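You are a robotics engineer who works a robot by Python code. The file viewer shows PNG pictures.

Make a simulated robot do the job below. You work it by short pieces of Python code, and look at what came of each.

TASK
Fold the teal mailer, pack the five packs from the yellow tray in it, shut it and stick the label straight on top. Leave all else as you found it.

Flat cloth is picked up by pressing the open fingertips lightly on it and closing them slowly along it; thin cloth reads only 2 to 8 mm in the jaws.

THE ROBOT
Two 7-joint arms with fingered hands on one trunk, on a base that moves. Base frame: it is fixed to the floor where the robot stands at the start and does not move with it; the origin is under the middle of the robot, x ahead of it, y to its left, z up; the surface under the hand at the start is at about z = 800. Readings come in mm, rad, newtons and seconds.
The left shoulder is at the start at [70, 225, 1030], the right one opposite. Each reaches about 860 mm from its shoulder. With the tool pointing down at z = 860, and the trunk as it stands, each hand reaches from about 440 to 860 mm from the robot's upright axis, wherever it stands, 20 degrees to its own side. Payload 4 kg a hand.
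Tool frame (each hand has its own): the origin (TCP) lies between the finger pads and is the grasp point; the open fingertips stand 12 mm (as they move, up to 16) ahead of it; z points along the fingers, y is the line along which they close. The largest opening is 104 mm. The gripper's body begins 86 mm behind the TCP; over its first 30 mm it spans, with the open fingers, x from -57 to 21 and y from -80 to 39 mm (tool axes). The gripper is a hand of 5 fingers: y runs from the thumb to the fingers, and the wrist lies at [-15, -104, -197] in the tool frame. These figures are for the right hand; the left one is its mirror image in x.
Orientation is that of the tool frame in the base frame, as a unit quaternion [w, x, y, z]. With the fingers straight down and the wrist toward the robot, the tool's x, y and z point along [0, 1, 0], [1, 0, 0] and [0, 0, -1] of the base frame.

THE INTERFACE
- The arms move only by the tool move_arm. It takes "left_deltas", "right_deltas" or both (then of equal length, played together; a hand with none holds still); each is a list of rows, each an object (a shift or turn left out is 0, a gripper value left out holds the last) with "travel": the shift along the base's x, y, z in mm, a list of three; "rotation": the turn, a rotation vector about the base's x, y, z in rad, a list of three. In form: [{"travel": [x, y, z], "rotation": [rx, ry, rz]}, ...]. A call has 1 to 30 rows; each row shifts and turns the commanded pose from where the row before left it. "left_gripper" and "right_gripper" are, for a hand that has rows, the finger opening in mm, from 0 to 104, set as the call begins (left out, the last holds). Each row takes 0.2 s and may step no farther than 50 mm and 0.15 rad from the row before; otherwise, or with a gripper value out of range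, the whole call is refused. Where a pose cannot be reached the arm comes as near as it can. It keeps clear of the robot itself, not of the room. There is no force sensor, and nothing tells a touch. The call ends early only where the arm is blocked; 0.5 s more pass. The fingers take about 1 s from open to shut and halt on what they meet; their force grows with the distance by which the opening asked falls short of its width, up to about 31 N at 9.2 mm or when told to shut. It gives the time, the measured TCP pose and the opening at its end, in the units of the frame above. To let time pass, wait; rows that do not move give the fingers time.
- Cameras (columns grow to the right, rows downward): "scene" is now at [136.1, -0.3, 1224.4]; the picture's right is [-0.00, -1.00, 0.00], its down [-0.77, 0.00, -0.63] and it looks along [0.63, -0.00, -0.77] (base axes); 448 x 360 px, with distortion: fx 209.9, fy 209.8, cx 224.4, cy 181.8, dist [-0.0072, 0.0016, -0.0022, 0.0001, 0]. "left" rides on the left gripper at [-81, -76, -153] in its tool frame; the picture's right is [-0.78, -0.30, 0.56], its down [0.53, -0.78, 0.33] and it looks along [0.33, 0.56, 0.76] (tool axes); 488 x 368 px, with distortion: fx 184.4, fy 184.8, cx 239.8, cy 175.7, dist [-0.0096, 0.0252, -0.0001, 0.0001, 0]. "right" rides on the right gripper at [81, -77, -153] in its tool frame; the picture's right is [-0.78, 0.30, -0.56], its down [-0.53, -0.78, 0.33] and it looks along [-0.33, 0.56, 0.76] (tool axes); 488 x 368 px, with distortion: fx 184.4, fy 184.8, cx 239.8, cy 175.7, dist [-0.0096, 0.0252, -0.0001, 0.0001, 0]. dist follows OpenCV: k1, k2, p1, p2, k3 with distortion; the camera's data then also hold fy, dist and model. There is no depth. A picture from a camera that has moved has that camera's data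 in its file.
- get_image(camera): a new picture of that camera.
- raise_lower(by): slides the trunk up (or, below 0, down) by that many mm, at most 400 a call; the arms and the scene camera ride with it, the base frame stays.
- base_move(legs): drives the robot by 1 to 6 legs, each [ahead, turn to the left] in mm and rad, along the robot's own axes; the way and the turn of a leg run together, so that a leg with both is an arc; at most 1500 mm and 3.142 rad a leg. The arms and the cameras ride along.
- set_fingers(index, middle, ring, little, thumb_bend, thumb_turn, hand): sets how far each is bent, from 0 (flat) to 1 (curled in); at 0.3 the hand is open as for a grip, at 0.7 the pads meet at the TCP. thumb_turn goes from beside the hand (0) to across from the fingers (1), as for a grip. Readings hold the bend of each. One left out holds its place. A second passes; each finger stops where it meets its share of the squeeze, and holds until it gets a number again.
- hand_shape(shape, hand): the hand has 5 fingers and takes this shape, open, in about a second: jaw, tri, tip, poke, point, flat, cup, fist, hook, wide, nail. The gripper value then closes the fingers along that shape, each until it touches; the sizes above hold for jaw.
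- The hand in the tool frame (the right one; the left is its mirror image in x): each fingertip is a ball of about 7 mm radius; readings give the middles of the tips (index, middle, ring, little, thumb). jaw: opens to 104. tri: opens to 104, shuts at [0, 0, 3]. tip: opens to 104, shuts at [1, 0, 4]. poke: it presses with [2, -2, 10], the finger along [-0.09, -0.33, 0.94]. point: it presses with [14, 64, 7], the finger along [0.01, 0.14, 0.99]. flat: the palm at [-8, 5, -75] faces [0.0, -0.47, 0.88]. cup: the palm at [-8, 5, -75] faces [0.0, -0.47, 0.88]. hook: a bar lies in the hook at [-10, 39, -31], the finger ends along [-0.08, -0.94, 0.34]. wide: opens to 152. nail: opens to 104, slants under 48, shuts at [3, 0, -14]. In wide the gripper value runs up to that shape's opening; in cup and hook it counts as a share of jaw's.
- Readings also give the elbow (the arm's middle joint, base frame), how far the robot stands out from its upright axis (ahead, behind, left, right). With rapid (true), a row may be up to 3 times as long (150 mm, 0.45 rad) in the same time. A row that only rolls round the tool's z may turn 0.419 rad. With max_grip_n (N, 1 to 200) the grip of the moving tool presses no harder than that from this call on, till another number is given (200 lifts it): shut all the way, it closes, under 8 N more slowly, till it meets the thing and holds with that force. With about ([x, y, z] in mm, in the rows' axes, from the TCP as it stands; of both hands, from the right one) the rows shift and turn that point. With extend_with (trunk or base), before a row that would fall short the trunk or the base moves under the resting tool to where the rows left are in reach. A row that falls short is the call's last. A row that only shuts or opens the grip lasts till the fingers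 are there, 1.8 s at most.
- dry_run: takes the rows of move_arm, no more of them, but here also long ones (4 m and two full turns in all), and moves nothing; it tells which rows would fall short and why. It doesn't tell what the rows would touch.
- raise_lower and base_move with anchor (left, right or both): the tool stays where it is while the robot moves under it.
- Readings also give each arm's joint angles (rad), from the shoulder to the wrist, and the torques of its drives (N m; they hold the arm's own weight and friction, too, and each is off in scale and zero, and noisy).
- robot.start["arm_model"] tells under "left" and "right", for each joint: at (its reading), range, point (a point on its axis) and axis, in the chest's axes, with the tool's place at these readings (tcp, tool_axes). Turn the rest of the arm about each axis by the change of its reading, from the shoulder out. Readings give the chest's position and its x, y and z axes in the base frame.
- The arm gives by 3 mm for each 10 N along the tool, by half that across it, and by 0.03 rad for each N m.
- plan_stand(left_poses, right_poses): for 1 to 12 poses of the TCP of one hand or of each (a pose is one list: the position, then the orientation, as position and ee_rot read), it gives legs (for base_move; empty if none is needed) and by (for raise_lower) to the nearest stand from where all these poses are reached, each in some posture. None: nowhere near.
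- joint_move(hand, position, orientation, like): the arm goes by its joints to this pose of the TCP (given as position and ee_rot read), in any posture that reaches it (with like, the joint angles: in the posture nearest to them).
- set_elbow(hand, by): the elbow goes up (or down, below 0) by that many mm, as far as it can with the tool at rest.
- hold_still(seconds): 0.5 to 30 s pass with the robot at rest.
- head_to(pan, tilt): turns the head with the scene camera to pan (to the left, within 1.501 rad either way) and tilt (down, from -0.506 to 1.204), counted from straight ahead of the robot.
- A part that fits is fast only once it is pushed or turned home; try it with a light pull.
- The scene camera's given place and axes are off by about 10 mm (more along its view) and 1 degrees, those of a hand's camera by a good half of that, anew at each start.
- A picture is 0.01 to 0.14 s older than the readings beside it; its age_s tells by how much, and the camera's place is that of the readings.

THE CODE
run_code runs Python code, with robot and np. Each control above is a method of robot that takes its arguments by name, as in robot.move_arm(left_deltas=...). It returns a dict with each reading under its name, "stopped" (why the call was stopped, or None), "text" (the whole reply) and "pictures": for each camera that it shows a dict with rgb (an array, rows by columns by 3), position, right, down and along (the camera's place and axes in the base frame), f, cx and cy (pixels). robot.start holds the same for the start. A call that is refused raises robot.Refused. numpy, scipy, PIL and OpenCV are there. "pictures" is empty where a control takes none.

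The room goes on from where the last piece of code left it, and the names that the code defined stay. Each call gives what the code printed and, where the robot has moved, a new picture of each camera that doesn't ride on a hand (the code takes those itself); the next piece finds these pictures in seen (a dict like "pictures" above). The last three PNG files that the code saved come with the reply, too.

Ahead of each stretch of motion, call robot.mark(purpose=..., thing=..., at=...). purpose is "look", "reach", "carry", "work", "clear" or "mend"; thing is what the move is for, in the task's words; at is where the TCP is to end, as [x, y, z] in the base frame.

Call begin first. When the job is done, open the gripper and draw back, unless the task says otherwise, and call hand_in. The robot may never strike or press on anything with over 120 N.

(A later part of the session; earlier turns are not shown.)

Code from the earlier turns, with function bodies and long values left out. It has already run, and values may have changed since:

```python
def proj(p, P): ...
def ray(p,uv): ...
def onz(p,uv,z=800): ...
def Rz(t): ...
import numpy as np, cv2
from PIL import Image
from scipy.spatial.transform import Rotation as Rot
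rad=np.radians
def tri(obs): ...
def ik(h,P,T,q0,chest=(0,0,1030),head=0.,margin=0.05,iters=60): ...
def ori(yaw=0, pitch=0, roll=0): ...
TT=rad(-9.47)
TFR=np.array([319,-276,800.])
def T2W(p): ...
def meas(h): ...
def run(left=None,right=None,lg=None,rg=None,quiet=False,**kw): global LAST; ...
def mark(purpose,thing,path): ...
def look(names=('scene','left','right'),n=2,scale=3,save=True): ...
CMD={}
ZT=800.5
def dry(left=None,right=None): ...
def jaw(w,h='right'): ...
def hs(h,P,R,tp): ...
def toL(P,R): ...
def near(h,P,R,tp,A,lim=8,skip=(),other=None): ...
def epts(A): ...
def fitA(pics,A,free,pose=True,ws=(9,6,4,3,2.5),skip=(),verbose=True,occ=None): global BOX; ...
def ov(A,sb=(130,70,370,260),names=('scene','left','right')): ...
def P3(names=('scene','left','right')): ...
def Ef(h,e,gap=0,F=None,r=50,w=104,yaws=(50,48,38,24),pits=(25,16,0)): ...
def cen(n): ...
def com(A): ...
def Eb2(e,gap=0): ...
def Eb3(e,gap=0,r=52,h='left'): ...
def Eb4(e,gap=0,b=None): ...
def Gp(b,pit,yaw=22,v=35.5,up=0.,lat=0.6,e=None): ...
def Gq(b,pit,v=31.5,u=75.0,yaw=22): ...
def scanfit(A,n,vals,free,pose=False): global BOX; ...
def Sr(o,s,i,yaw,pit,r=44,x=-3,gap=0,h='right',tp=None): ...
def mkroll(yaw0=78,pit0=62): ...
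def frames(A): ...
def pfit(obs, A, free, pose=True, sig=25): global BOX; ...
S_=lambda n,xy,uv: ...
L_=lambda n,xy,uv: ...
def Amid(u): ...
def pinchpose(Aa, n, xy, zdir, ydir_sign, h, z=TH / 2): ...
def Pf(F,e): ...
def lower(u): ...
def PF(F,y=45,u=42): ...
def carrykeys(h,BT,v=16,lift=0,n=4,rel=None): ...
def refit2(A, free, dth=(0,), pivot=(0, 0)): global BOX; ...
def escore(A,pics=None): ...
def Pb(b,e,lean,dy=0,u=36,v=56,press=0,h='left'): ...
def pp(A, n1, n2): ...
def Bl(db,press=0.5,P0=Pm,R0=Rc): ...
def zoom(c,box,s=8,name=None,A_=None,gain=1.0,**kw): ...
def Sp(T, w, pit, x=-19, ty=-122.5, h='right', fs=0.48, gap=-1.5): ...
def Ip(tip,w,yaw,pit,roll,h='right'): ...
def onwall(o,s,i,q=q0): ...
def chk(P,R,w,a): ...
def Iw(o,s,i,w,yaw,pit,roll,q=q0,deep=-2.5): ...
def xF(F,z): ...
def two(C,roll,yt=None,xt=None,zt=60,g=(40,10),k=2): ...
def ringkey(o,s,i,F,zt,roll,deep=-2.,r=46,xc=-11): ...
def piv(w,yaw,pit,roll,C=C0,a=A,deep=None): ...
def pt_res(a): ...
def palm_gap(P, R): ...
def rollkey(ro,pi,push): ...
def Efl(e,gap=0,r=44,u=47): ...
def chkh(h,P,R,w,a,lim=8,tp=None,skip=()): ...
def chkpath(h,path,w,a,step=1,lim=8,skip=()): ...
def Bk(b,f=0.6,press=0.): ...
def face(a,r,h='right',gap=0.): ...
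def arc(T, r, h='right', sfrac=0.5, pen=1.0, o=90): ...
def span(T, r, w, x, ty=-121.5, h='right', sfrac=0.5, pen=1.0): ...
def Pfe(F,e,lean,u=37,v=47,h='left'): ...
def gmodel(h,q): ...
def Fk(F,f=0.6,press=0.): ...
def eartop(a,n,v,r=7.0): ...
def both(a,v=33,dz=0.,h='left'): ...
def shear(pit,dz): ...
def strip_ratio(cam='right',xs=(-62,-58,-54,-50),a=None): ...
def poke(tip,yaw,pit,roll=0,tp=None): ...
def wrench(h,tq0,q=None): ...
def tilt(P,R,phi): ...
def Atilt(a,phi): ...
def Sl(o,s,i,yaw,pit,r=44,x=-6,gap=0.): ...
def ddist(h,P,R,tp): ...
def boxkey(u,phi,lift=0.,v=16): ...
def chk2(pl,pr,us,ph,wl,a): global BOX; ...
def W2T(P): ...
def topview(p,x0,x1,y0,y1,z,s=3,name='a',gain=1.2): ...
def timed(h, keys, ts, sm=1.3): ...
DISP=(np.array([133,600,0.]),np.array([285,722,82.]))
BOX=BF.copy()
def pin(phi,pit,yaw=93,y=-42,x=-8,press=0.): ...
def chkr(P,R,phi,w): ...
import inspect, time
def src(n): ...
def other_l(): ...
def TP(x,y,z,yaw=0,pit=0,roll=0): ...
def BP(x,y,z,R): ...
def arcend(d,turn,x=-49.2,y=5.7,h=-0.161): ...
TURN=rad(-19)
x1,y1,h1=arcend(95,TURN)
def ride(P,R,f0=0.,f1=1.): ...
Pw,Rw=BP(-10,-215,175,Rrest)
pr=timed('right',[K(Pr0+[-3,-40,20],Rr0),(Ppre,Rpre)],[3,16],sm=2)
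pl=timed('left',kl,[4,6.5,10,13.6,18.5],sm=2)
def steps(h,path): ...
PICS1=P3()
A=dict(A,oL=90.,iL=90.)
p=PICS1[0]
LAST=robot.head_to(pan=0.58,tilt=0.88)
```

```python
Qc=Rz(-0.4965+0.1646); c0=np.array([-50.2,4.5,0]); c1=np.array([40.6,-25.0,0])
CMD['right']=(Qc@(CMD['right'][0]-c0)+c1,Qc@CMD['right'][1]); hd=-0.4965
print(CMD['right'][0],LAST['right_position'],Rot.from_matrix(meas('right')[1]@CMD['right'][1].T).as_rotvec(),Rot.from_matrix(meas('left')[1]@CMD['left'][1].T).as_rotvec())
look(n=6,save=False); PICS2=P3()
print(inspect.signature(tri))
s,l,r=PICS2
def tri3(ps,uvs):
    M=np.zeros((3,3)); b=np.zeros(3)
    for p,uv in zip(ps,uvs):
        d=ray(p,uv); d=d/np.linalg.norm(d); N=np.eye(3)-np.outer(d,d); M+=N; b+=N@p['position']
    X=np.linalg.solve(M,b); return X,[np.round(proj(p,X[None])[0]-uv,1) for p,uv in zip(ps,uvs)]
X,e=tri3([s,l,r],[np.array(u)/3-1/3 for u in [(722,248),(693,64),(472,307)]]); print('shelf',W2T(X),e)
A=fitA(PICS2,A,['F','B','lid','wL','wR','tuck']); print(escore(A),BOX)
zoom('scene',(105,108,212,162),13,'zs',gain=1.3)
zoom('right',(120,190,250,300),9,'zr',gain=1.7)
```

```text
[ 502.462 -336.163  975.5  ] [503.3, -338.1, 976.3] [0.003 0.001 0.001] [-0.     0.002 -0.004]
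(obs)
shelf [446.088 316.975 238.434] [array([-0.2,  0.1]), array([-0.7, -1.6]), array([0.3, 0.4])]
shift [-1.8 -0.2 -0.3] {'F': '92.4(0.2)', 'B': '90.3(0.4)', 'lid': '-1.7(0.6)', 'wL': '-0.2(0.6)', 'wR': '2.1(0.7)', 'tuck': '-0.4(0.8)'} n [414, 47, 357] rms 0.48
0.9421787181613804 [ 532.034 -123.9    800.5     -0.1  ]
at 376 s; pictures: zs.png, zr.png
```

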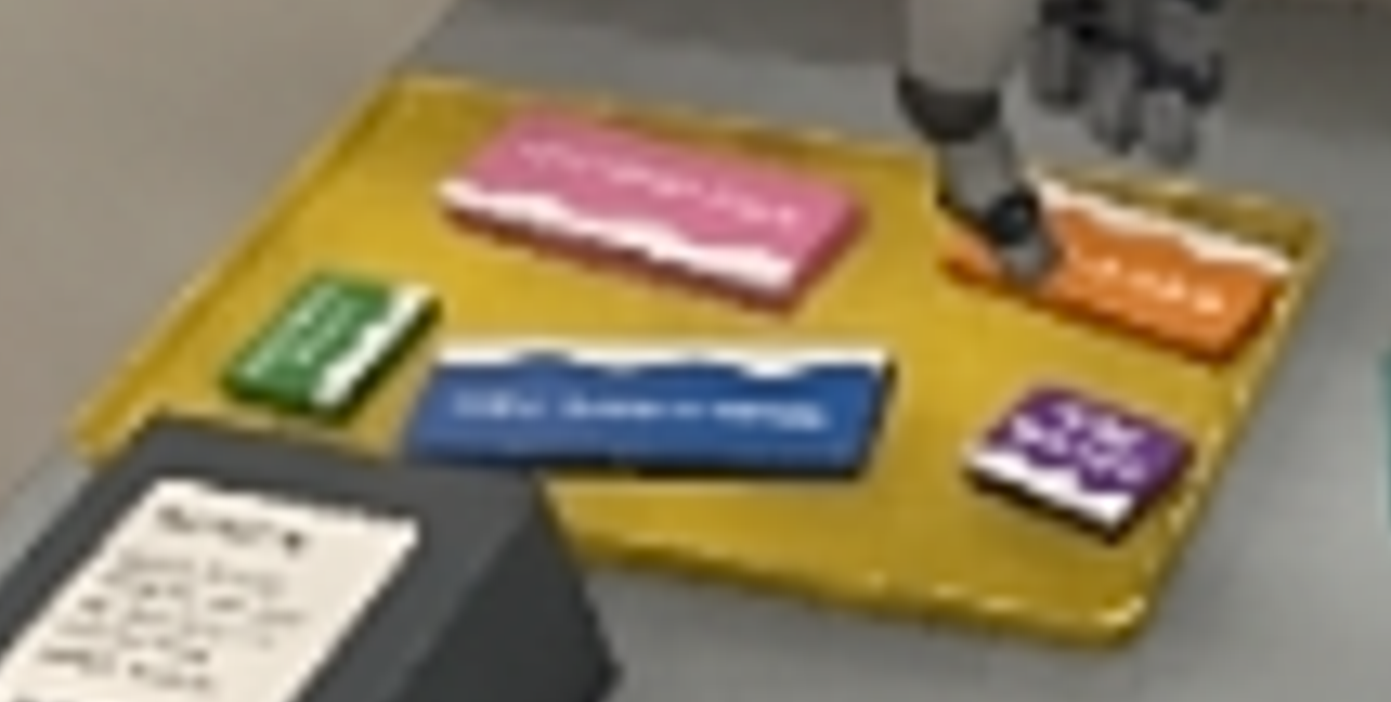

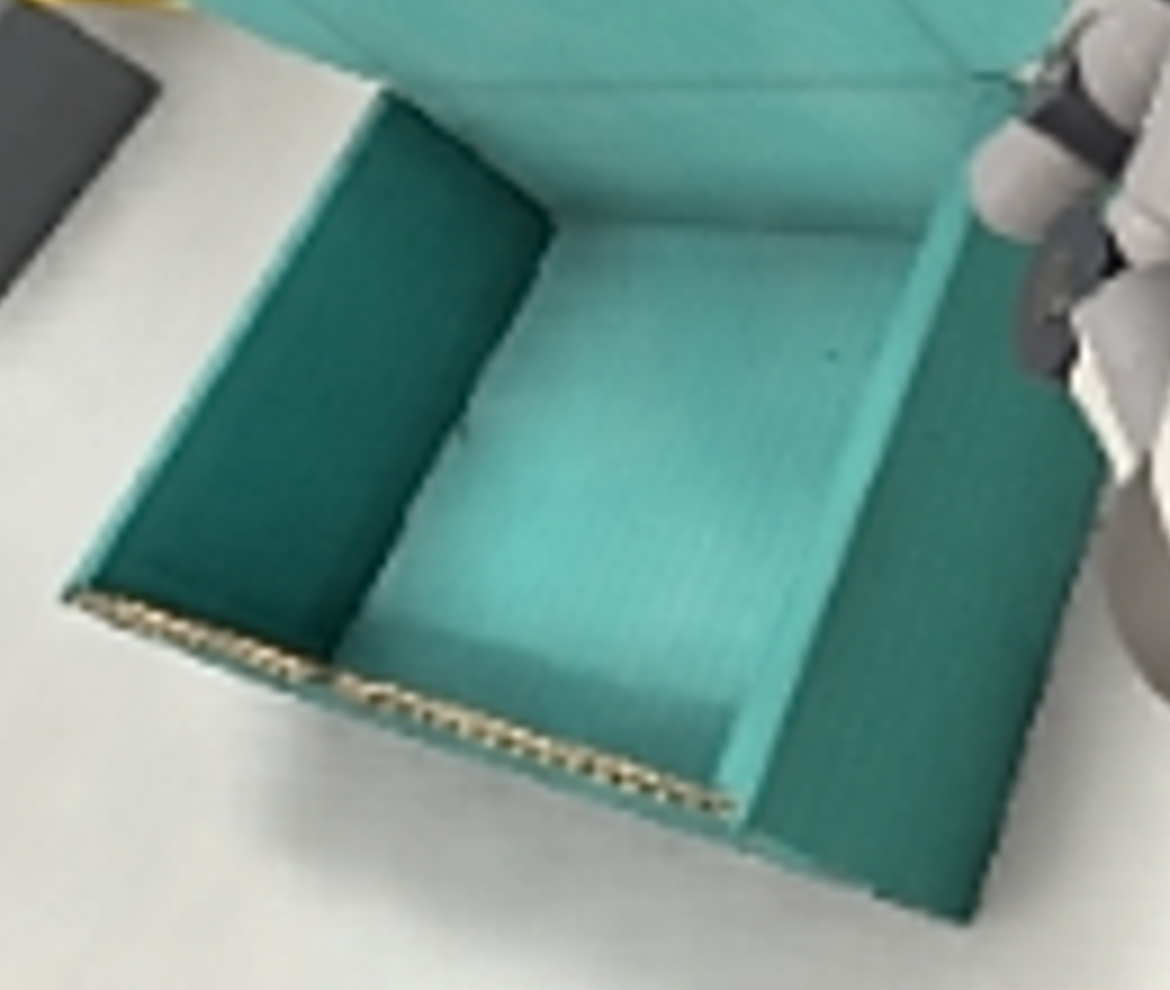

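```python
from scipy.optimize import least_squares
ZF=3.0
PK={'pink':[462,672,-9,57,128,17],'orange':[466,512,-9,48,104,14],'blue':[368,630,12,52,137,12],'purple':[374,495,-15,48,53,12],'green':[370,738,0,60,42,12]}
def pkc(v,z0=None):
    x,y,a,dx,dy,h=v[:6]; z0=ZF if z0 is None else z0
    Q=np.array([[sx*dx/2,sy*dy/2,z] for z in (z0,z0+h) for sx,sy in((-1,-1),(1,-1),(1,1),(-1,1))])@Rz(rad(a)).T+[x,y,0.5]
    return Q@Rz(TT).T+TFR
def drawpk(p,box,s,name,items,gain=1.3):
    x0,y0,x1,y1=box; im=np.array(Image.fromarray(np.clip(p['rgb'][y0:y1,x0:x1]*gain,0,255).astype(np.uint8)).resize(((x1-x0)*s,(y1-y0)*s),Image.BICUBIC))
    for C in items:
        uv=(proj(p,C)-[x0,y0]+0.5)*s-0.5
        for i,j in [(4,5),(5,6),(6,7),(7,4),(0,1),(3,0),(0,4),(1,5),(3,7)]:
            for t in np.linspace(0,1,max(2,int(np.linalg.norm(uv[i]-uv[j])/9))): cv2.circle(im,tuple(int(round(q)) for q in uv[i]*(1-t)+uv[j]*t),1,(0,255,255),-1)
    Image.fromarray(im).save(name+'.png')
def Z(x0,y0,s): return lambda X,Y:(x0+(X+.5)/s-.5,y0+(Y+.5)/s-.5)
z1=Z(50,80,12); z2=Z(105,108,13); z3=Z(145,160,6)
# corner index: 0 near-right,1 far-right,2 far-left,3 near-left (bottom); +4 top
OBS={'pink':[(0,z1,{7:(355,240),4:(742,262),5:(795,155),6:(420,140),0:(758,288),3:(372,272)}),(1,z2,{7:(436,192),4:(785,288),5:(853,195),6:(527,108),0:(790,315),1:(868,222),3:(447,220)}),(2,z3,{7:(127,656),3:(148,660)})],
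'orange':[(0,z1,{7:(893,203),4:(1190,238),5:(1238,148),6:(940,113),0:(1196,258),3:(900,225)}),(1,z2,{7:(940,255),4:(1225,345),5:(1293,263),0:(1222,366),3:(945,275)}),(2,z3,{4:(622,197),0:(634,205)})],
'blue':[(0,z1,{6:(408,380),5:(868,293),4:(872,405),0:(884,422)}),(1,z2,{6:(438,345),5:(892,348),4:(858,462),0:(860,480),7:(400,450)}),(2,z3,{6:(230,768),7:(287,902),3:(305,898)})],
'purple':[(0,z1,{7:(972,385),4:(1137,405),5:(1185,315),6:(1028,295),0:(1148,425),3:(982,405)}),(1,z2,{7:(965,465),4:(1112,522),5:(1187,438),6:(1040,383),0:(1115,542),3:(968,484)}),(2,z3,{6:(563,348),5:(696,272),4:(741,392),0:(751,401),1:(710,283)})],
'green':[(0,z1,{6:(258,328),5:(380,330),1:(397,347),7:(192,445),4:(322,450)}),(1,z2,{6:(315,268),5:(430,285),1:(443,305),7:(220,378),4:(335,405),0:(343,426),3:(228,397)}),(2,z3,{6:(120,800),5:(193,735),1:(213,740),0:(243,902),4:(222,915),7:(142,972)})]}
VW=[PICS1[0],PICS2[0],PICS1[1]]; names=list(PK)
def f(x):
    r=[]; off=x[31:37].reshape(3,2)
    for k,n in enumerate(names):
        C=pkc(x[6*k:6*k+6],x[30])
        for vi,zz,cs in OBS[n]:
            for i,XY in cs.items(): r+=list((proj(VW[vi],C[i:i+1])[0]+off[vi]-zz(*XY))/0.35)
    return np.r_[r,x[31:37]/0.4,(x[30]-3)/1.5]
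sol=least_squares(f,np.r_[np.concatenate([PK[n] for n in names]),3,np.zeros(6)],loss='soft_l1')
for k,n in enumerate(names): PK[n]=sol.x[6*k:6*k+6]; print(n,PK[n].round(1))
print(sol.x[30:].round(2),np.sqrt(np.mean(sol.fun**2))*0.35); ZF=sol.x[30]
drawpk(PICS2[0],(105,108,212,162),13,'zs',[pkc(v) for v in PK.values()]); drawpk(PICS2[1],(145,160,300,360),6,'zl',[pkc(v) for v in PK.values()])
for nm_,uv1,uv2 in [('far right',z1(1255,98),z2(1328,208)),('far left',z1(255,128),z2(395,68)),('near right',z1(1190,505),z2(1140,612)),('near left',z1(48,520),z2(70,432))]:
    print(nm_,[W2T(onz(VW[i],uv,ZT+z)).round() for z in (12,) for i,uv in ((0,uv1),(1,uv2))])
print('left cam rim',[W2T(onz(VW[2],z3(*uv),ZT+12)).round() for uv in [(555,55),(870,460),(105,1165),(45,650)]])
```

```text
pink [471.1 679.5  -8.   50.9 131.6  10.8]
orange [477.  520.7 -12.7  46.2 104.7   8.5]
blue [379.4 637.7  11.8  49.9 140.5   7.4]
purple [387.1 501.1 -15.1  41.5  54.3   8.9]
green [382.8 747.   -2.8  55.2  40.8   9.3]
[ 4.36 -0.03 -0.02 -0.   -0.11 -0.26  0.03] 0.28511224752316394
far right [array([517., 463.,  12.]), array([521., 464.,  12.])]
far left [array([521., 803.,  12.]), array([522., 801.,  12.])]
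near right [array([316., 458.,  12.]), array([327., 460.,  12.])]
near left [array([330., 802.,  12.]), array([325., 800.,  12.])]
left cam rim [array([515., 463.,  12.]), array([321., 462.,  12.]), array([320., 800.,  12.]), array([494., 801.,  12.])]
at 376 s; pictures: zs.png, zl.png
```

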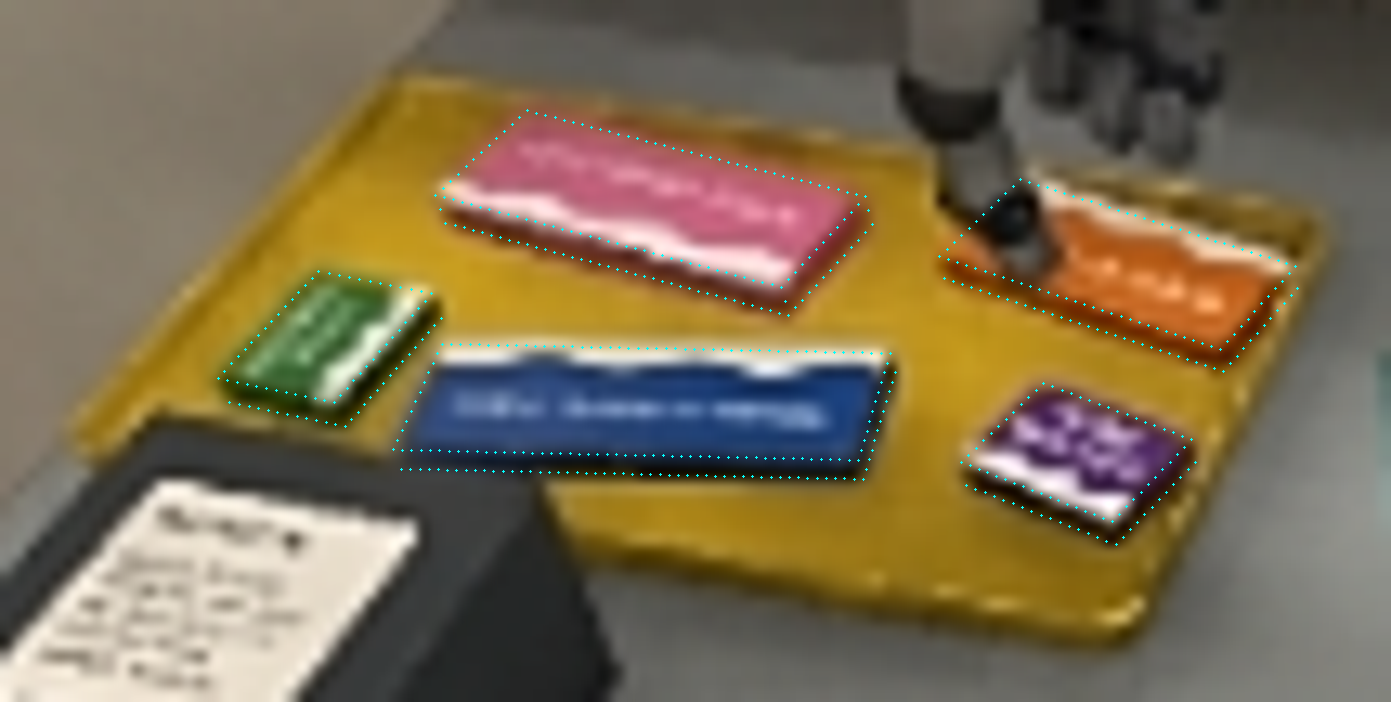

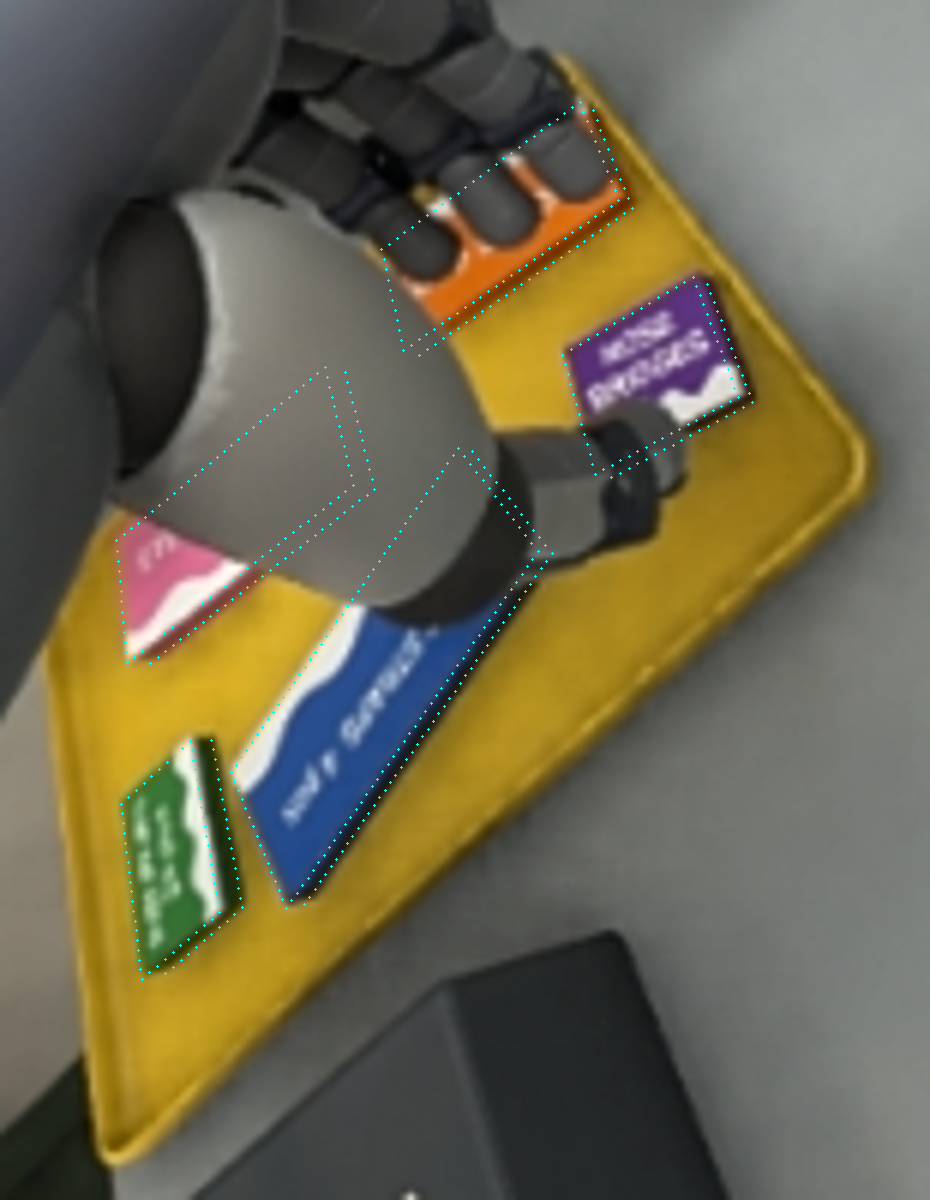

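```python
X,e=tri3([PICS2[0],PICS2[1],PICS1[0]],[z2(540,470),z3(443,982),z1(582,452)]); print('disp back right top',W2T(X),e)
print('disp back right bottom',W2T(onz(PICS2[1],z3(613,932),ZT)),W2T(onz(PICS2[0],z2(622,668),ZT)),'front right bottom',W2T(onz(PICS2[0],(412/3-1/3,543/3-1/3),ZT)),'back left top',W2T(onz(PICS2[0],z2(152,412),X[2])))
print(DISP)
OBST={'disp':np.array([[170,603,0],[283,725,76.]]),'label':np.array([[130,615,60],[200,700,82.]]),'shelf':np.array([[442,312,232],[660,850,262.]]),'card':np.array([[450,330,262],[660,850,600.]]),
      'rimB':np.array([[515,462,0],[519,801,13.]]),'rimF':np.array([[319,462,0],[323,801,13.]]),'rimR':np.array([[319,461,0],[519,465,13.]]),'rimL':np.array([[319,798,0],[519,802,13.]])}
def boxd(Q,r,lo,hi):
    return np.linalg.norm(np.maximum(0,np.maximum(lo-Q,Q-hi)),axis=1)-r
def envd(h,P,R,tp,lim=15,packs=()):
    C,r,nm=hs(h,P,R,tp); Q=(C-TFR)@Rz(TT)-[0,0,.5]; out=[]
    for n,(lo,hi) in OBST.items():
        d=boxd(Q,r,lo,hi); i=d.argmin()
        if d[i]<lim: out.append('%s~%s %.1f'%(n,nm[i],d[i]))
    for n in packs:
        x,y,a,dx,dy,hh=PK[n]; q=(Q-[x,y,ZF])@Rz(rad(a)); d=boxd(q,r,np.array([-dx/2,-dy/2,0]),np.array([dx/2,dy/2,hh])); i=d.argmin()
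        if d[i]<lim: out.append('%s~%s %.1f'%(n,nm[i],d[i]))
    return out
def grasp(n,s=0.,dx=0.,z=None,pit=1.3,w=60,dyaw=0):
    x,y,a,wx,wy,hh=PK[n]; R=ori(a+dyaw,pit); tp=jaw(w,'left'); low=(tp@R.T)[:,2].min()-7
    P=np.array([x,y,0])+Rz(rad(a))@[dx,s,0]; P[2]=ZF-low+(0 if z is None else z)
    return T2W(P+[0,0,.5]),Rz(TT)@R
for w in (40,50,60,70): print(w,jaw(w,'left').round(1).tolist())
for n,s,dx,w in [('blue',-5,0,66),('pink',-22,-3,63),('orange',-25,-3,58),('purple',-5,0,58),('green',-3,0,70)]:
    P,R=grasp(n,s,dx,w=w); print(n,W2T(P).round(1),envd('left',P,R,jaw(w,'left'),15,list(PK)),end=' '); dry(left=[(P,R)])
for x in (-5,0,5,10,15):
    print(x,near('left',np.array([x,0,14.]),ori(0,1.3),jaw(62,'left'),A,15,skip=('base',)))
```

```text
disp back right top [278.22  599.167  74.044] [array([0.5, 0.8]), array([-1. ,  0.4]), array([-0.3, -0.5])]
disp back right bottom [278.691 601.045   0.5  ] [282.337 601.377   0.5  ] front right bottom [174.491 605.473   0.5  ] back left top [278.091 715.453  74.044]
(array([133., 600.,   0.]), array([285., 722.,  82.]))
40 [[-6.0, 26.8, 3.6], [11.0, 27.1, 4.1], [27.4, 27.8, 0.1], [42.4, 28.1, -14.7], [-0.0, -27.8, 2.7]]
50 [[-6.0, 31.8, 3.5], [11.0, 32.1, 4.1], [27.5, 32.8, 0.1], [42.5, 32.6, -15.4], [-0.0, -32.8, 2.6]]
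60 [[-6.0, 36.7, 3.4], [11.0, 37.2, 4.2], [27.6, 37.8, 0.2], [42.6, 37.1, -16.0], [-0.0, -37.7, 2.5]]
70 [[-6.0, 41.7, 3.3], [11.0, 42.2, 4.2], [27.7, 42.7, 0.2], [42.7, 41.6, -16.7], [-0.0, -42.7, 2.5]]
blue [380.5 632.8  15.3] ['rimF~tip_ip 10.1', 'pink~dip0 7.7', 'blue~tip0 7.8'] dry 1 rows: every row is in reach
pink [465.1 658.2  15.3] ['rimB~tip2 0.6', 'pink~tip0 2.8'] dry 1 rows: every row is in reach
orange [468.6 496.9  15.2] ['rimB~tip2 -1.9', 'rimR~dip0 11.1', 'orange~tip0 2.7', 'purple~tip_ip 12.5'] dry 1 rows: every row is in reach
purple [385.8 496.2  15.2] ['rimR~tip0 9.1', 'orange~dip1 10.3', 'purple~tip0 8.0'] dry 1 rows: every row is in reach
green [382.7 744.   15.3] ['rimF~tip4 9.6', 'green~tip0 7.1'] dry 1 rows: every row is in reach
-5 ['F~tmcp 4', 'B~pip1 11', 'TABLE~tip4 3']
0 ['F~tmcp 9', 'B~pip1 6', 'TABLE~tip4 3']
5 ['F~tmcp 14', 'B~pip1 1', 'lid~pip3 14', 'TABLE~tip4 3']
10 ['B~pip1 -4', 'lid~pip3 10', 'TABLE~tip4 3']
15 ['B~pip1 -9', 'lid~pip3 6', 'TABLE~tip4 3']
at 376 s; pictures: scene
```

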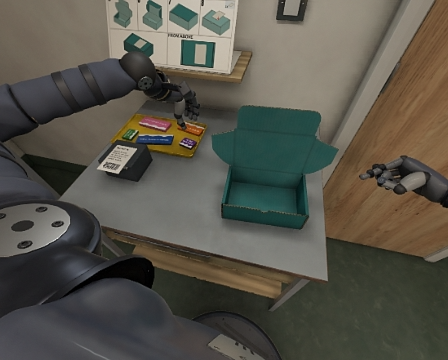

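```python
def chkenv(h,path,w,lim=15,packs=(),step=2,a=None,skip=()):
    for i,(P,R) in enumerate(path):
        if i%step==0 or i==len(path)-1:
            tp=jaw(w(i) if callable(w) else w,h); o=envd(h,P,R,tp,lim,packs)+near(h,*toL(P,R),tp,a or A,lim,skip)
            if o: print(i,W2T(P).round(),o)
Pg,Rg=grasp('blue',-5,0,w=68)
pl=timed('left',[(T2W((362,590,105)),Rz(TT)@ori(5,2)),(Pg+[0,0,28],Rg)],[5.5,9.5],sm=2)
print(steps('left',pl)); chkenv('left',pl,68,25,list(PK))
mark('reach','blue pack',[(Pg,Rg)])
run(left=pl,lg=68)
look(n=4,save=False); PICS3=P3()
drawpk(PICS3[1],(90,120,330,368),5,'zl',[pkc(v) for v in PK.values()])
```

```text
(28.8, 0.064)
10 [380. 632.  45.] ['rimF~tip4 24.6', 'pink~tip0 24.8']
11 [380. 633.  43.] ['rimF~tip4 23.7', 'pink~tip0 23.6', 'blue~tip4 24.7']
t 378.4 stopped: None
  left at [225.  433.2  40.9] ypr [ 7.7  1.2 -0.3] err [ 0.7 -0.7 -1.9] rot [-0.005  0.001 -0.006] w 67.8
    q [0.883, 1.445, -1.155, 1.377, 1.124, -0.719, 0.689] tq [10.91, 14.17, 8.76, 0.46, -0.51, 0.79, -0.1] elbow [-172.  508.  324.]
at 378 s; pictures: scene, zl.png
```

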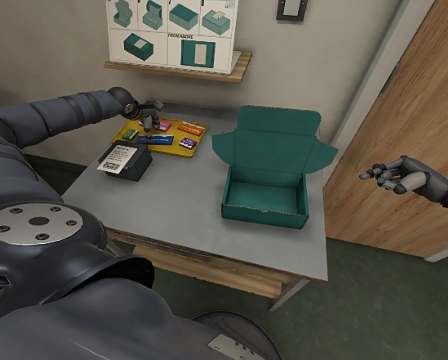

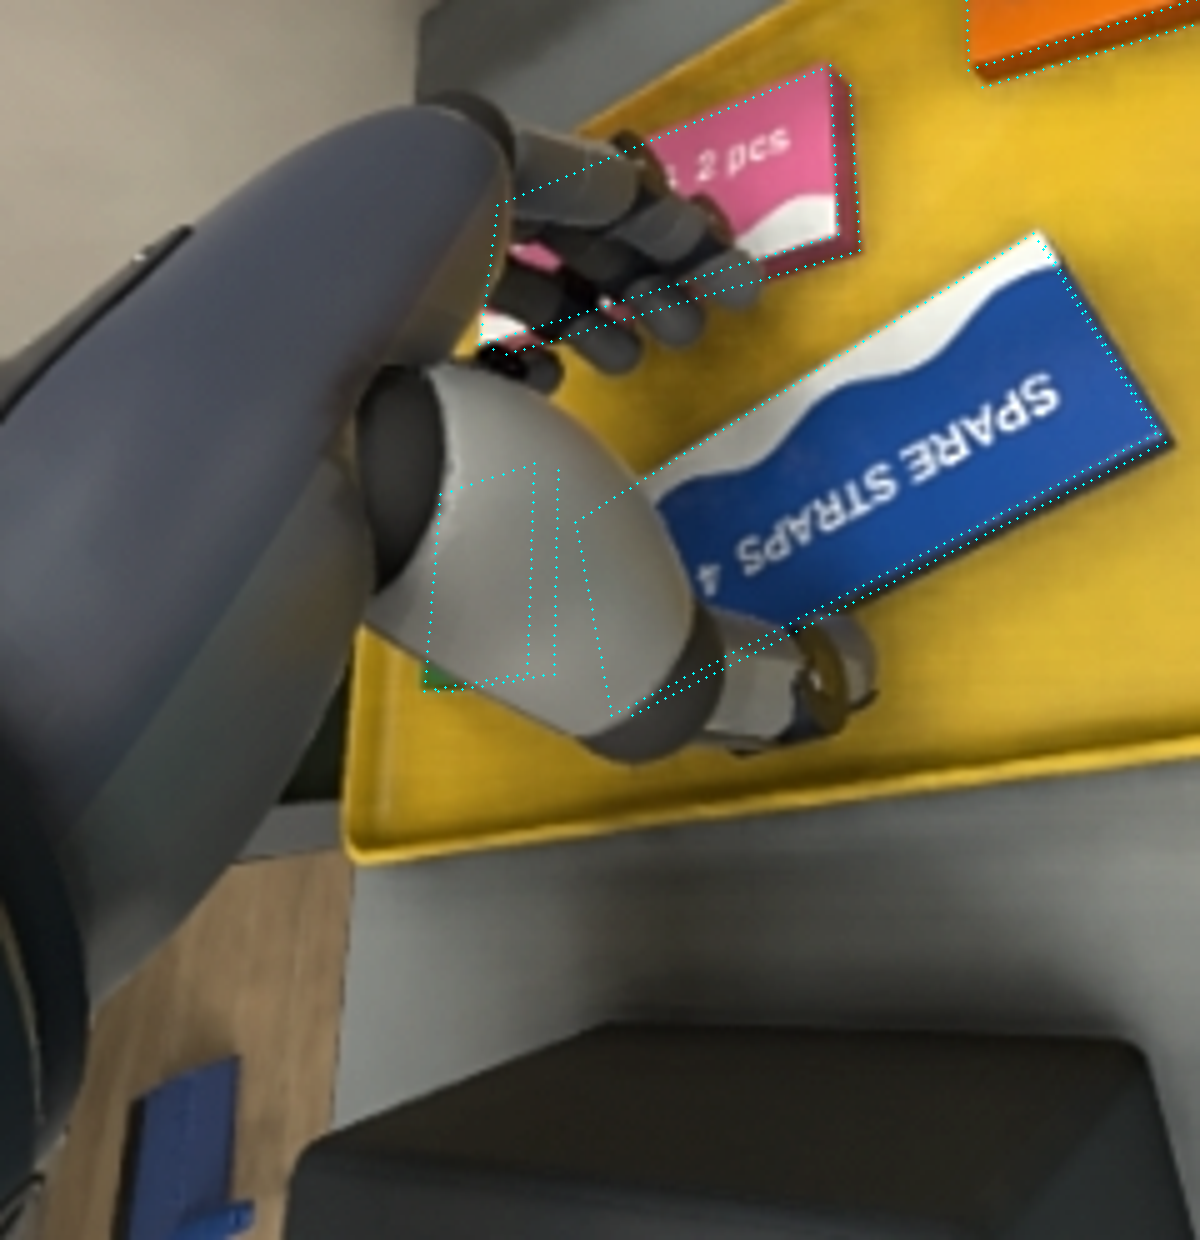

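```python
drawpk(PICS3[1],(170,40,420,240),5,'zl2',[pkc(v) for v in PK.values()])
tq0={h:np.array(LAST[h+'_joint torques']) for h in('left','right')}
pl=timed('left',[(Pg,Rg)],[2.5],sm=1.5)
run(left=pl); print(wrench('left',tq0['left']),W2T(meas('left')[0]))
run(left=[CMD['left']]*3,lg=0,max_grip_n=12); print(LAST['left_fingertips'],wrench('left',tq0['left']))
look(save=False); drawpk(P3()[1],(120,120,360,320),5,'zl',[pkc(v) for v in PK.values()])
```

```text
t 379.5 stopped: None
  left at [224.2 433.5  15.9] ypr [ 7.7  1.2 -0.3] err [-0.  -0.5  1.1] rot [-0.005  0.001 -0.006] w 68.1
    q [0.843, 1.415, -1.173, 1.344, 1.1, -0.663, 0.716] tq [10.77, 13.04, 7.44, -0.23, -0.24, 0.38, -0.13] elbow [-170.  505.  313.]
[-0.9 -0.7  3.1] [380.45  632.313  16.4  ]
t 381.4 stopped: None
  left at [223.9 433.4  16. ] ypr [ 7.7  1.  -0.3] err [-0.3 -0.5  1.2] rot [-0.005  0.004 -0.005] w 43.0
    q [0.845, 1.415, -1.173, 1.344, 1.103, -0.665, 0.712] tq [10.4, 13.43, 7.41, 0.06, -0.39, 0.61, -0.1] elbow [-170.  505.  313.]
[[-6.3, 26.2, 4.1], [10.5, 25.6, 4.4], [28.4, 25.5, 0.2], [42.4, 41.2, -12.4], [-0.1, -34.0, 2.4]] [-1.1 -0.6  3.5]
at 381 s; pictures: scene, zl2.png, zl.png
```

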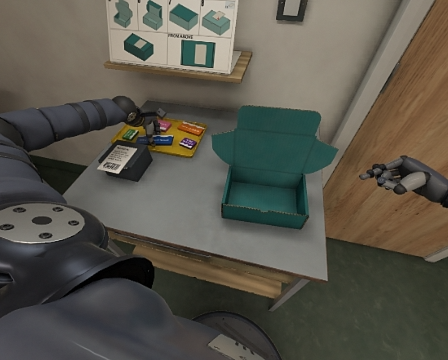

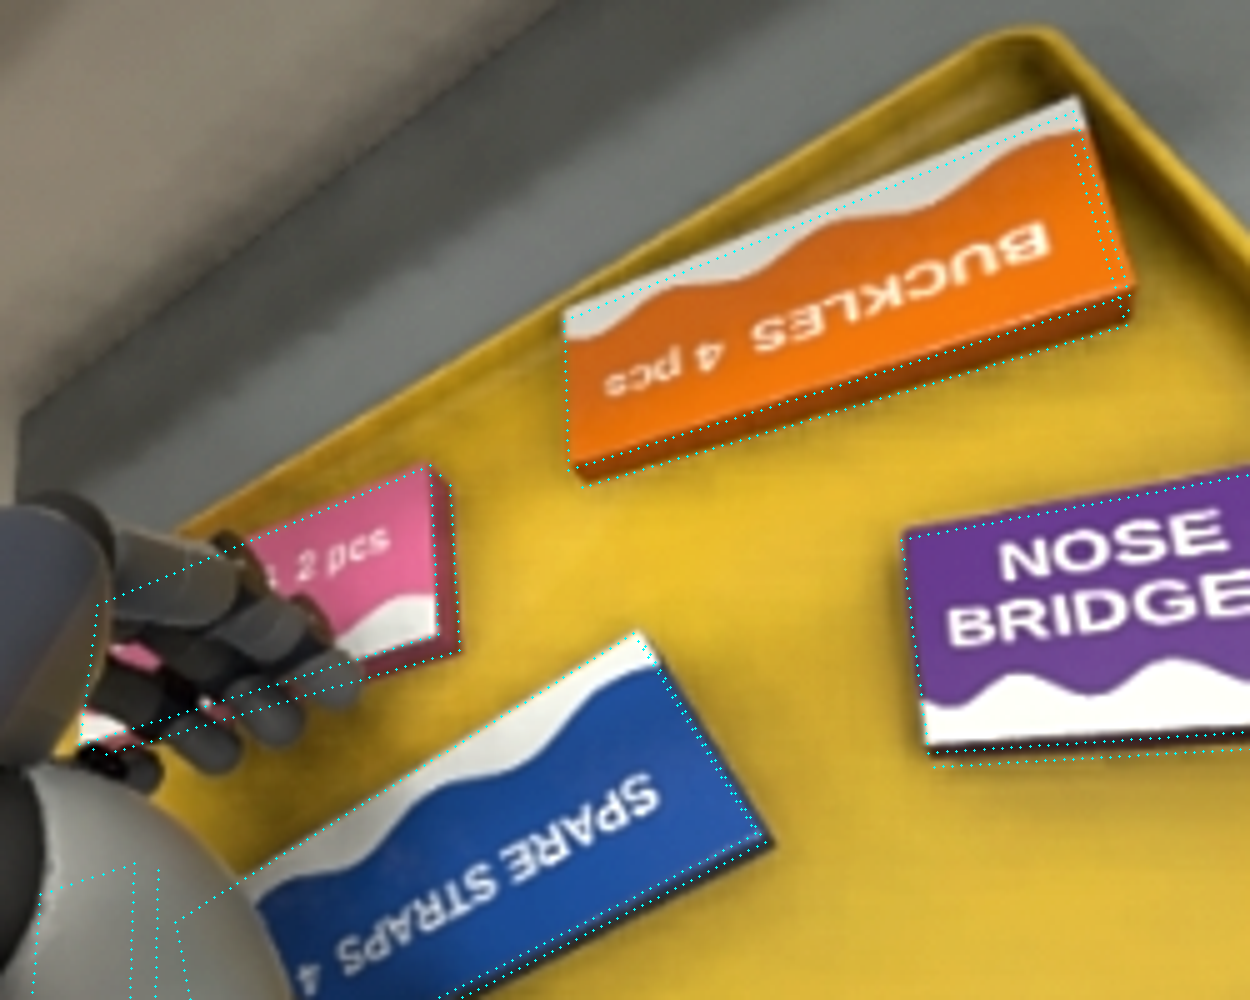

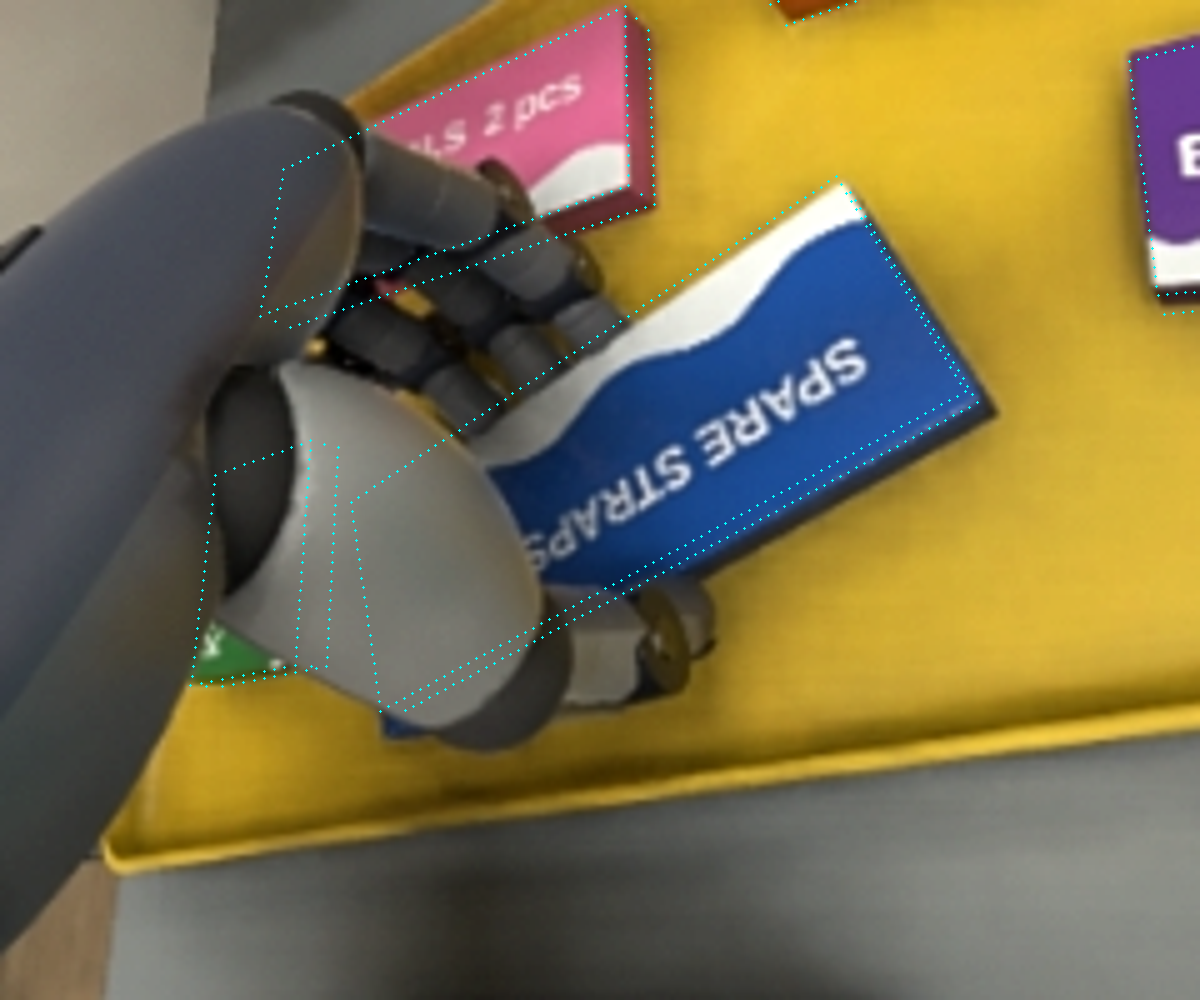

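```python
def carry_path(Pend,Rend,first=(),v=38):
    # from over the tray, in front of the wing, down into the box
    ks=list(first)+[BP(20,305,112,ori(0,1.3)),BP(-16,215,116,ori(0,1.3)),BP(-10,Pend[1]+45,112,Rend),BP(Pend[0]-2,Pend[1]+6,88,Rend),BP(Pend[0],Pend[1],Pend[2]+14,Rend),BP(*Pend,Rend)]
    Ps=[CMD['left'][0]]+[k[0] for k in ks]; vs=[v]*(len(ks)-3)+[24,20,7]; ts=np.cumsum([max(1.,np.linalg.norm(b-a)/u) for a,b,u in zip(Ps,Ps[1:],vs)])
    return timed('left',ks,ts,sm=2)
pl=timed('left',[(Pg+[0,0,8],Rg),(Pg+Rz(TT)@[0,-6,34],Rg)],[1.3,3.3],sm=1.5)
mark('carry','blue pack',[BP(-1,-5,15,ori(0,1.3))])
run(left=pl); print(LAST['left_fingertips'])
look(save=False); drawpk(P3()[1],(120,120,360,320),5,'zl',[pkc(v) for v in PK.values()])
pl=carry_path((-1,-5,14.5),ori(0,1.3),first=[TP(335,545,92,8,1.3)]); print(len(pl),steps('left',pl)); chkenv('left',pl,48,25,step=1); dry(left=pl)
```

```text
t 382.9 stopped: None
  left at [223.4 427.3  47.4] ypr [ 7.8  1.2 -0.3] err [-0.5 -0.7 -1.4] rot [-0.005  0.001 -0.003] w 43.0
    q [0.881, 1.45, -1.136, 1.403, 1.11, -0.744, 0.707] tq [11.38, 13.92, 8.99, 0.0, -0.41, 0.74, -0.09] elbow [-174.  510.  324.]
[[-6.3, 26.2, 4.1], [10.5, 25.6, 4.4], [28.3, 25.7, 0.1], [41.7, 41.2, -11.4], [-0.1, -34.0, 2.4]]
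24 (38.0, 0.024)
12 [165. 304. 114.] ['wL~pip1 24']
13 [168. 266. 113.] ['lid~pip1 23', 'wL~pip1 24']
14 [172. 232. 110.] ['lid~pip1 21']
15 [177. 207. 101.] ['lid~pip1 18']
16 [181. 191.  87.] ['lid~pip1 15']
17 [183. 184.  69.] ['F~tip_ip 19', 'B~dip1 22', 'lid~pip1 13']
18 [184. 182.  49.] ['F~tmcp 15', 'B~pip1 12', 'lid~pip1 11']
19 [184. 181.  33.] ['base~tip4 19', 'F~tmcp 11', 'B~pip1 11', 'lid~pip1 13', 'TABLE~tip4 22']
20 [184. 180.  22.] ['base~tip4 9', 'F~tmcp 11', 'B~pip1 11', 'lid~pip2 18', 'TABLE~tip4 11']
21 [184. 180.  17.] ['base~tip4 3', 'F~tmcp 11', 'B~pip1 11', 'lid~pip2 21', 'TABLE~tip4 6']
22 [184. 180.  15.] ['base~tip4 1', 'F~tmcp 11', 'B~pip1 11', 'lid~ph1 22', 'TABLE~tip4 4']
23 [184. 180.  15.] ['base~tip4 1', 'F~tmcp 11', 'B~pip1 11', 'lid~ph1 22', 'TABLE~tip4 4']
dry 24 rows: left hand would fall short: row 11 (row 11: joint 4 at its end (1 is at the shoulder); short by 38.0 mm and 0.0 rad; another posture of the arm reaches the last pose; with extend_with the robot looks for a place from which the rows are in reach)
at 383 s; pictures: scene, zl.png
```

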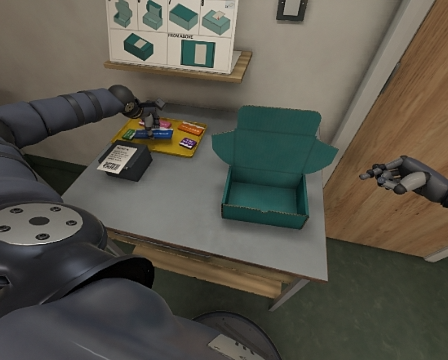

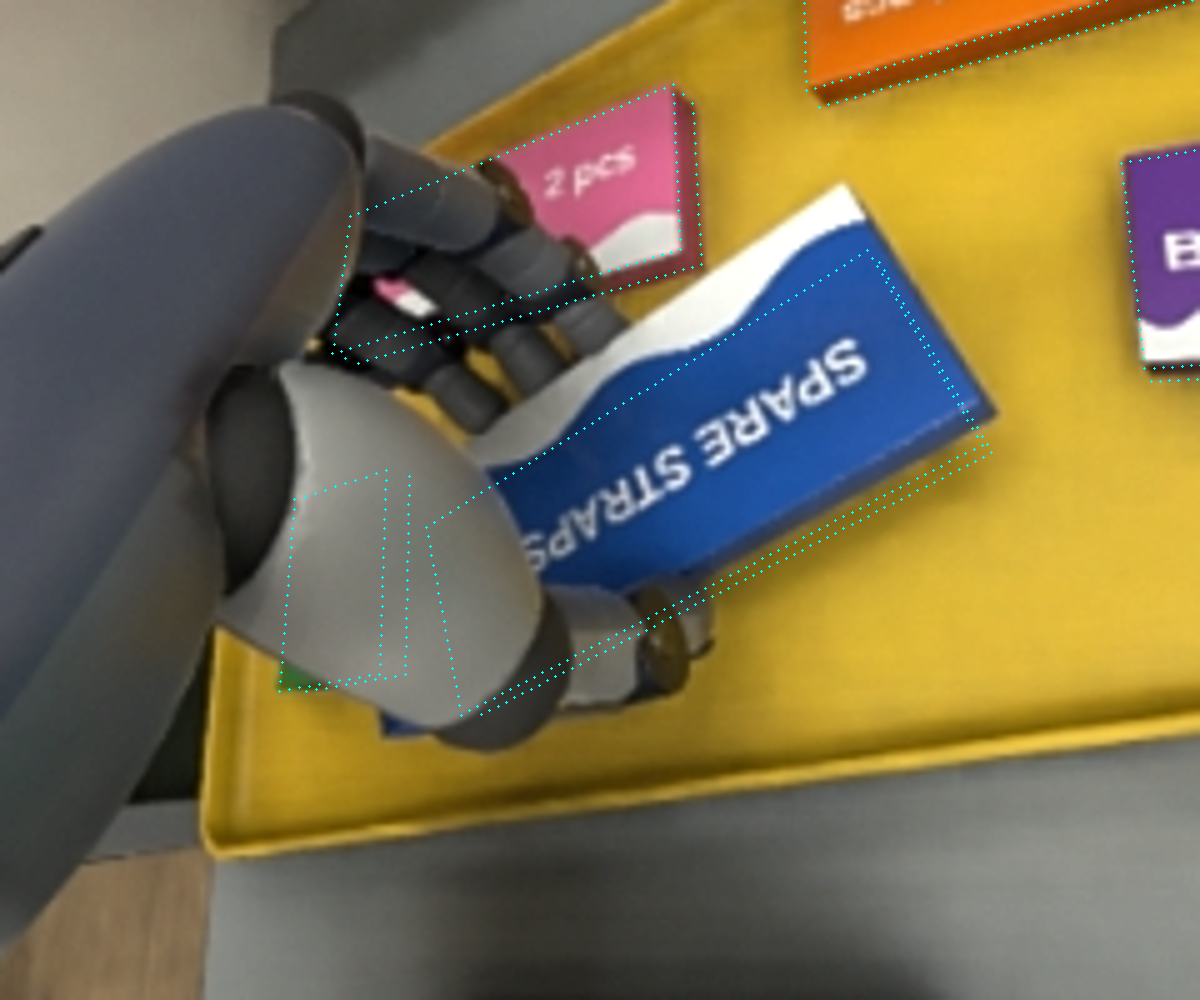

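```python
def q4s(h,path,step=1):
    q=np.array(LAST[h+'_joint angles']); out=[]
    for P,R in path[::step]:
        q,e,_,el=ik(h,P,R,q,chest=LAST['chest position'] if 'chest position' in LAST else (40.6,-25,1154),head=hd,margin=0.0,iters=40); out.append('%.2f%s'%(q[3],'!' if e>1 else ''))
    return ' '.join(out)
print([k for k in LAST.keys()][-14:])
print(q4s('left',pl))
def carry_path(Pend,Rend,first=(),v=38):
    ks=list(first)+[BP(35,300,108,ori(8,-7)),BP(-14,210,110,ori(12,-10)),BP(-14,Pend[1]+110,110,ori(8,-7)),BP(-8,Pend[1]+40,108,Rend),BP(Pend[0]-2,Pend[1]+6,86,Rend),BP(Pend[0],Pend[1],Pend[2]+14,Rend),BP(*Pend,Rend)]
    Ps=[CMD['left'][0]]+[k[0] for k in ks]; vs=[v]*(len(ks)-3)+[24,20,7]; ts=np.cumsum([max(1.,np.linalg.norm(b-a)/u) for a,b,u in zip(Ps,Ps[1:],vs)])
    return timed('left',ks,ts,sm=2)
pl=carry_path((-1,-5,14.5),ori(0,1.3),first=[TP(335,545,90,11,0)]); print(len(pl),steps('left',pl)); chkenv('left',pl,48,20,step=1); print(q4s('left',pl)); dry(left=pl)
```

```text
['right_shape', 'right_bend', 'right_fingertips', 'right_joint angles', 'right_joint torques', 'right_elbow', "left joints allow a turn about the tool's z of", 'trunk travel left (down, up)', 'robot x, y, heading', 'stands out', 'chest position', 'chest axes', 'head pan, tilt', 'pictures']
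1.45 1.56 1.69 1.83 1.97 2.12 2.25 2.37 2.46 2.51 2.51! 2.51 2.47 2.41 2.34 2.27 2.22 2.18 2.15 2.13 2.11 2.10 2.10 2.10
23 (38.0, 0.084)
14 [175. 221. 104.] ['lid~pip1 18']
15 [179. 199.  94.] ['lid~pip1 16']
16 [182. 187.  78.] ['lid~pip1 13']
17 [183. 183.  58.] ['F~tip_ip 18', 'B~pip1 17', 'lid~pip1 12']
18 [184. 181.  40.] ['F~tmcp 11', 'B~pip1 11', 'lid~pip1 11']
19 [184. 180.  26.] ['base~tip4 13', 'F~tmcp 11', 'B~pip1 11', 'lid~pip2 16', 'TABLE~tip4 15']
20 [184. 180.  19.] ['base~tip4 5', 'F~tmcp 11', 'B~pip1 11', 'lid~pip2 20', 'TABLE~tip4 8']
21 [184. 180.  16.] ['base~tip4 2', 'F~tmcp 11', 'B~pip1 11', 'TABLE~tip4 4']
22 [184. 180.  15.] ['base~tip4 1', 'F~tmcp 11', 'B~pip1 11', 'TABLE~tip4 4']
1.45 1.56 1.69 1.81 1.94 2.07 2.18 2.28 2.35 2.40 2.41 2.40 2.37 2.34 2.30 2.24 2.20 2.16 2.14 2.12 2.10 2.10 2.10
dry 23 rows: every row is in reach
at 383 s; pictures: scene
```

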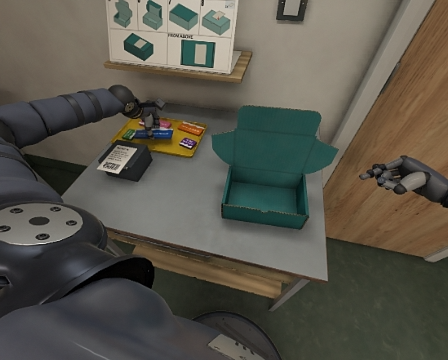

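```python
run(left=pl)
print(LAST['left_fingertips'])
look(save=False); ov(A,sb=(190,90,350,240),names=('scene','right'))
```

```text
t 387.6 stopped: None
  left at [-1.9 -5.7 14.2] ypr [-0.3  1.1 -0.1] err [-0.9 -0.7 -0.3] rot [-0.002  0.003 -0.005] w 42.2
    q [0.998, 0.681, -1.419, 2.103, 0.422, -1.717, 1.712] tq [15.04, 2.69, 6.82, 3.64, -0.59, -0.05, -0.11] elbow [-65. 318. 211.]
[[-6.3, 26.2, 4.1], [10.5, 25.6, 4.4], [27.1, 25.7, -0.2], [41.7, 41.2, -11.4], [1.0, -34.7, 3.3]]
at 388 s; pictures: scene, scene.png, right.png
```

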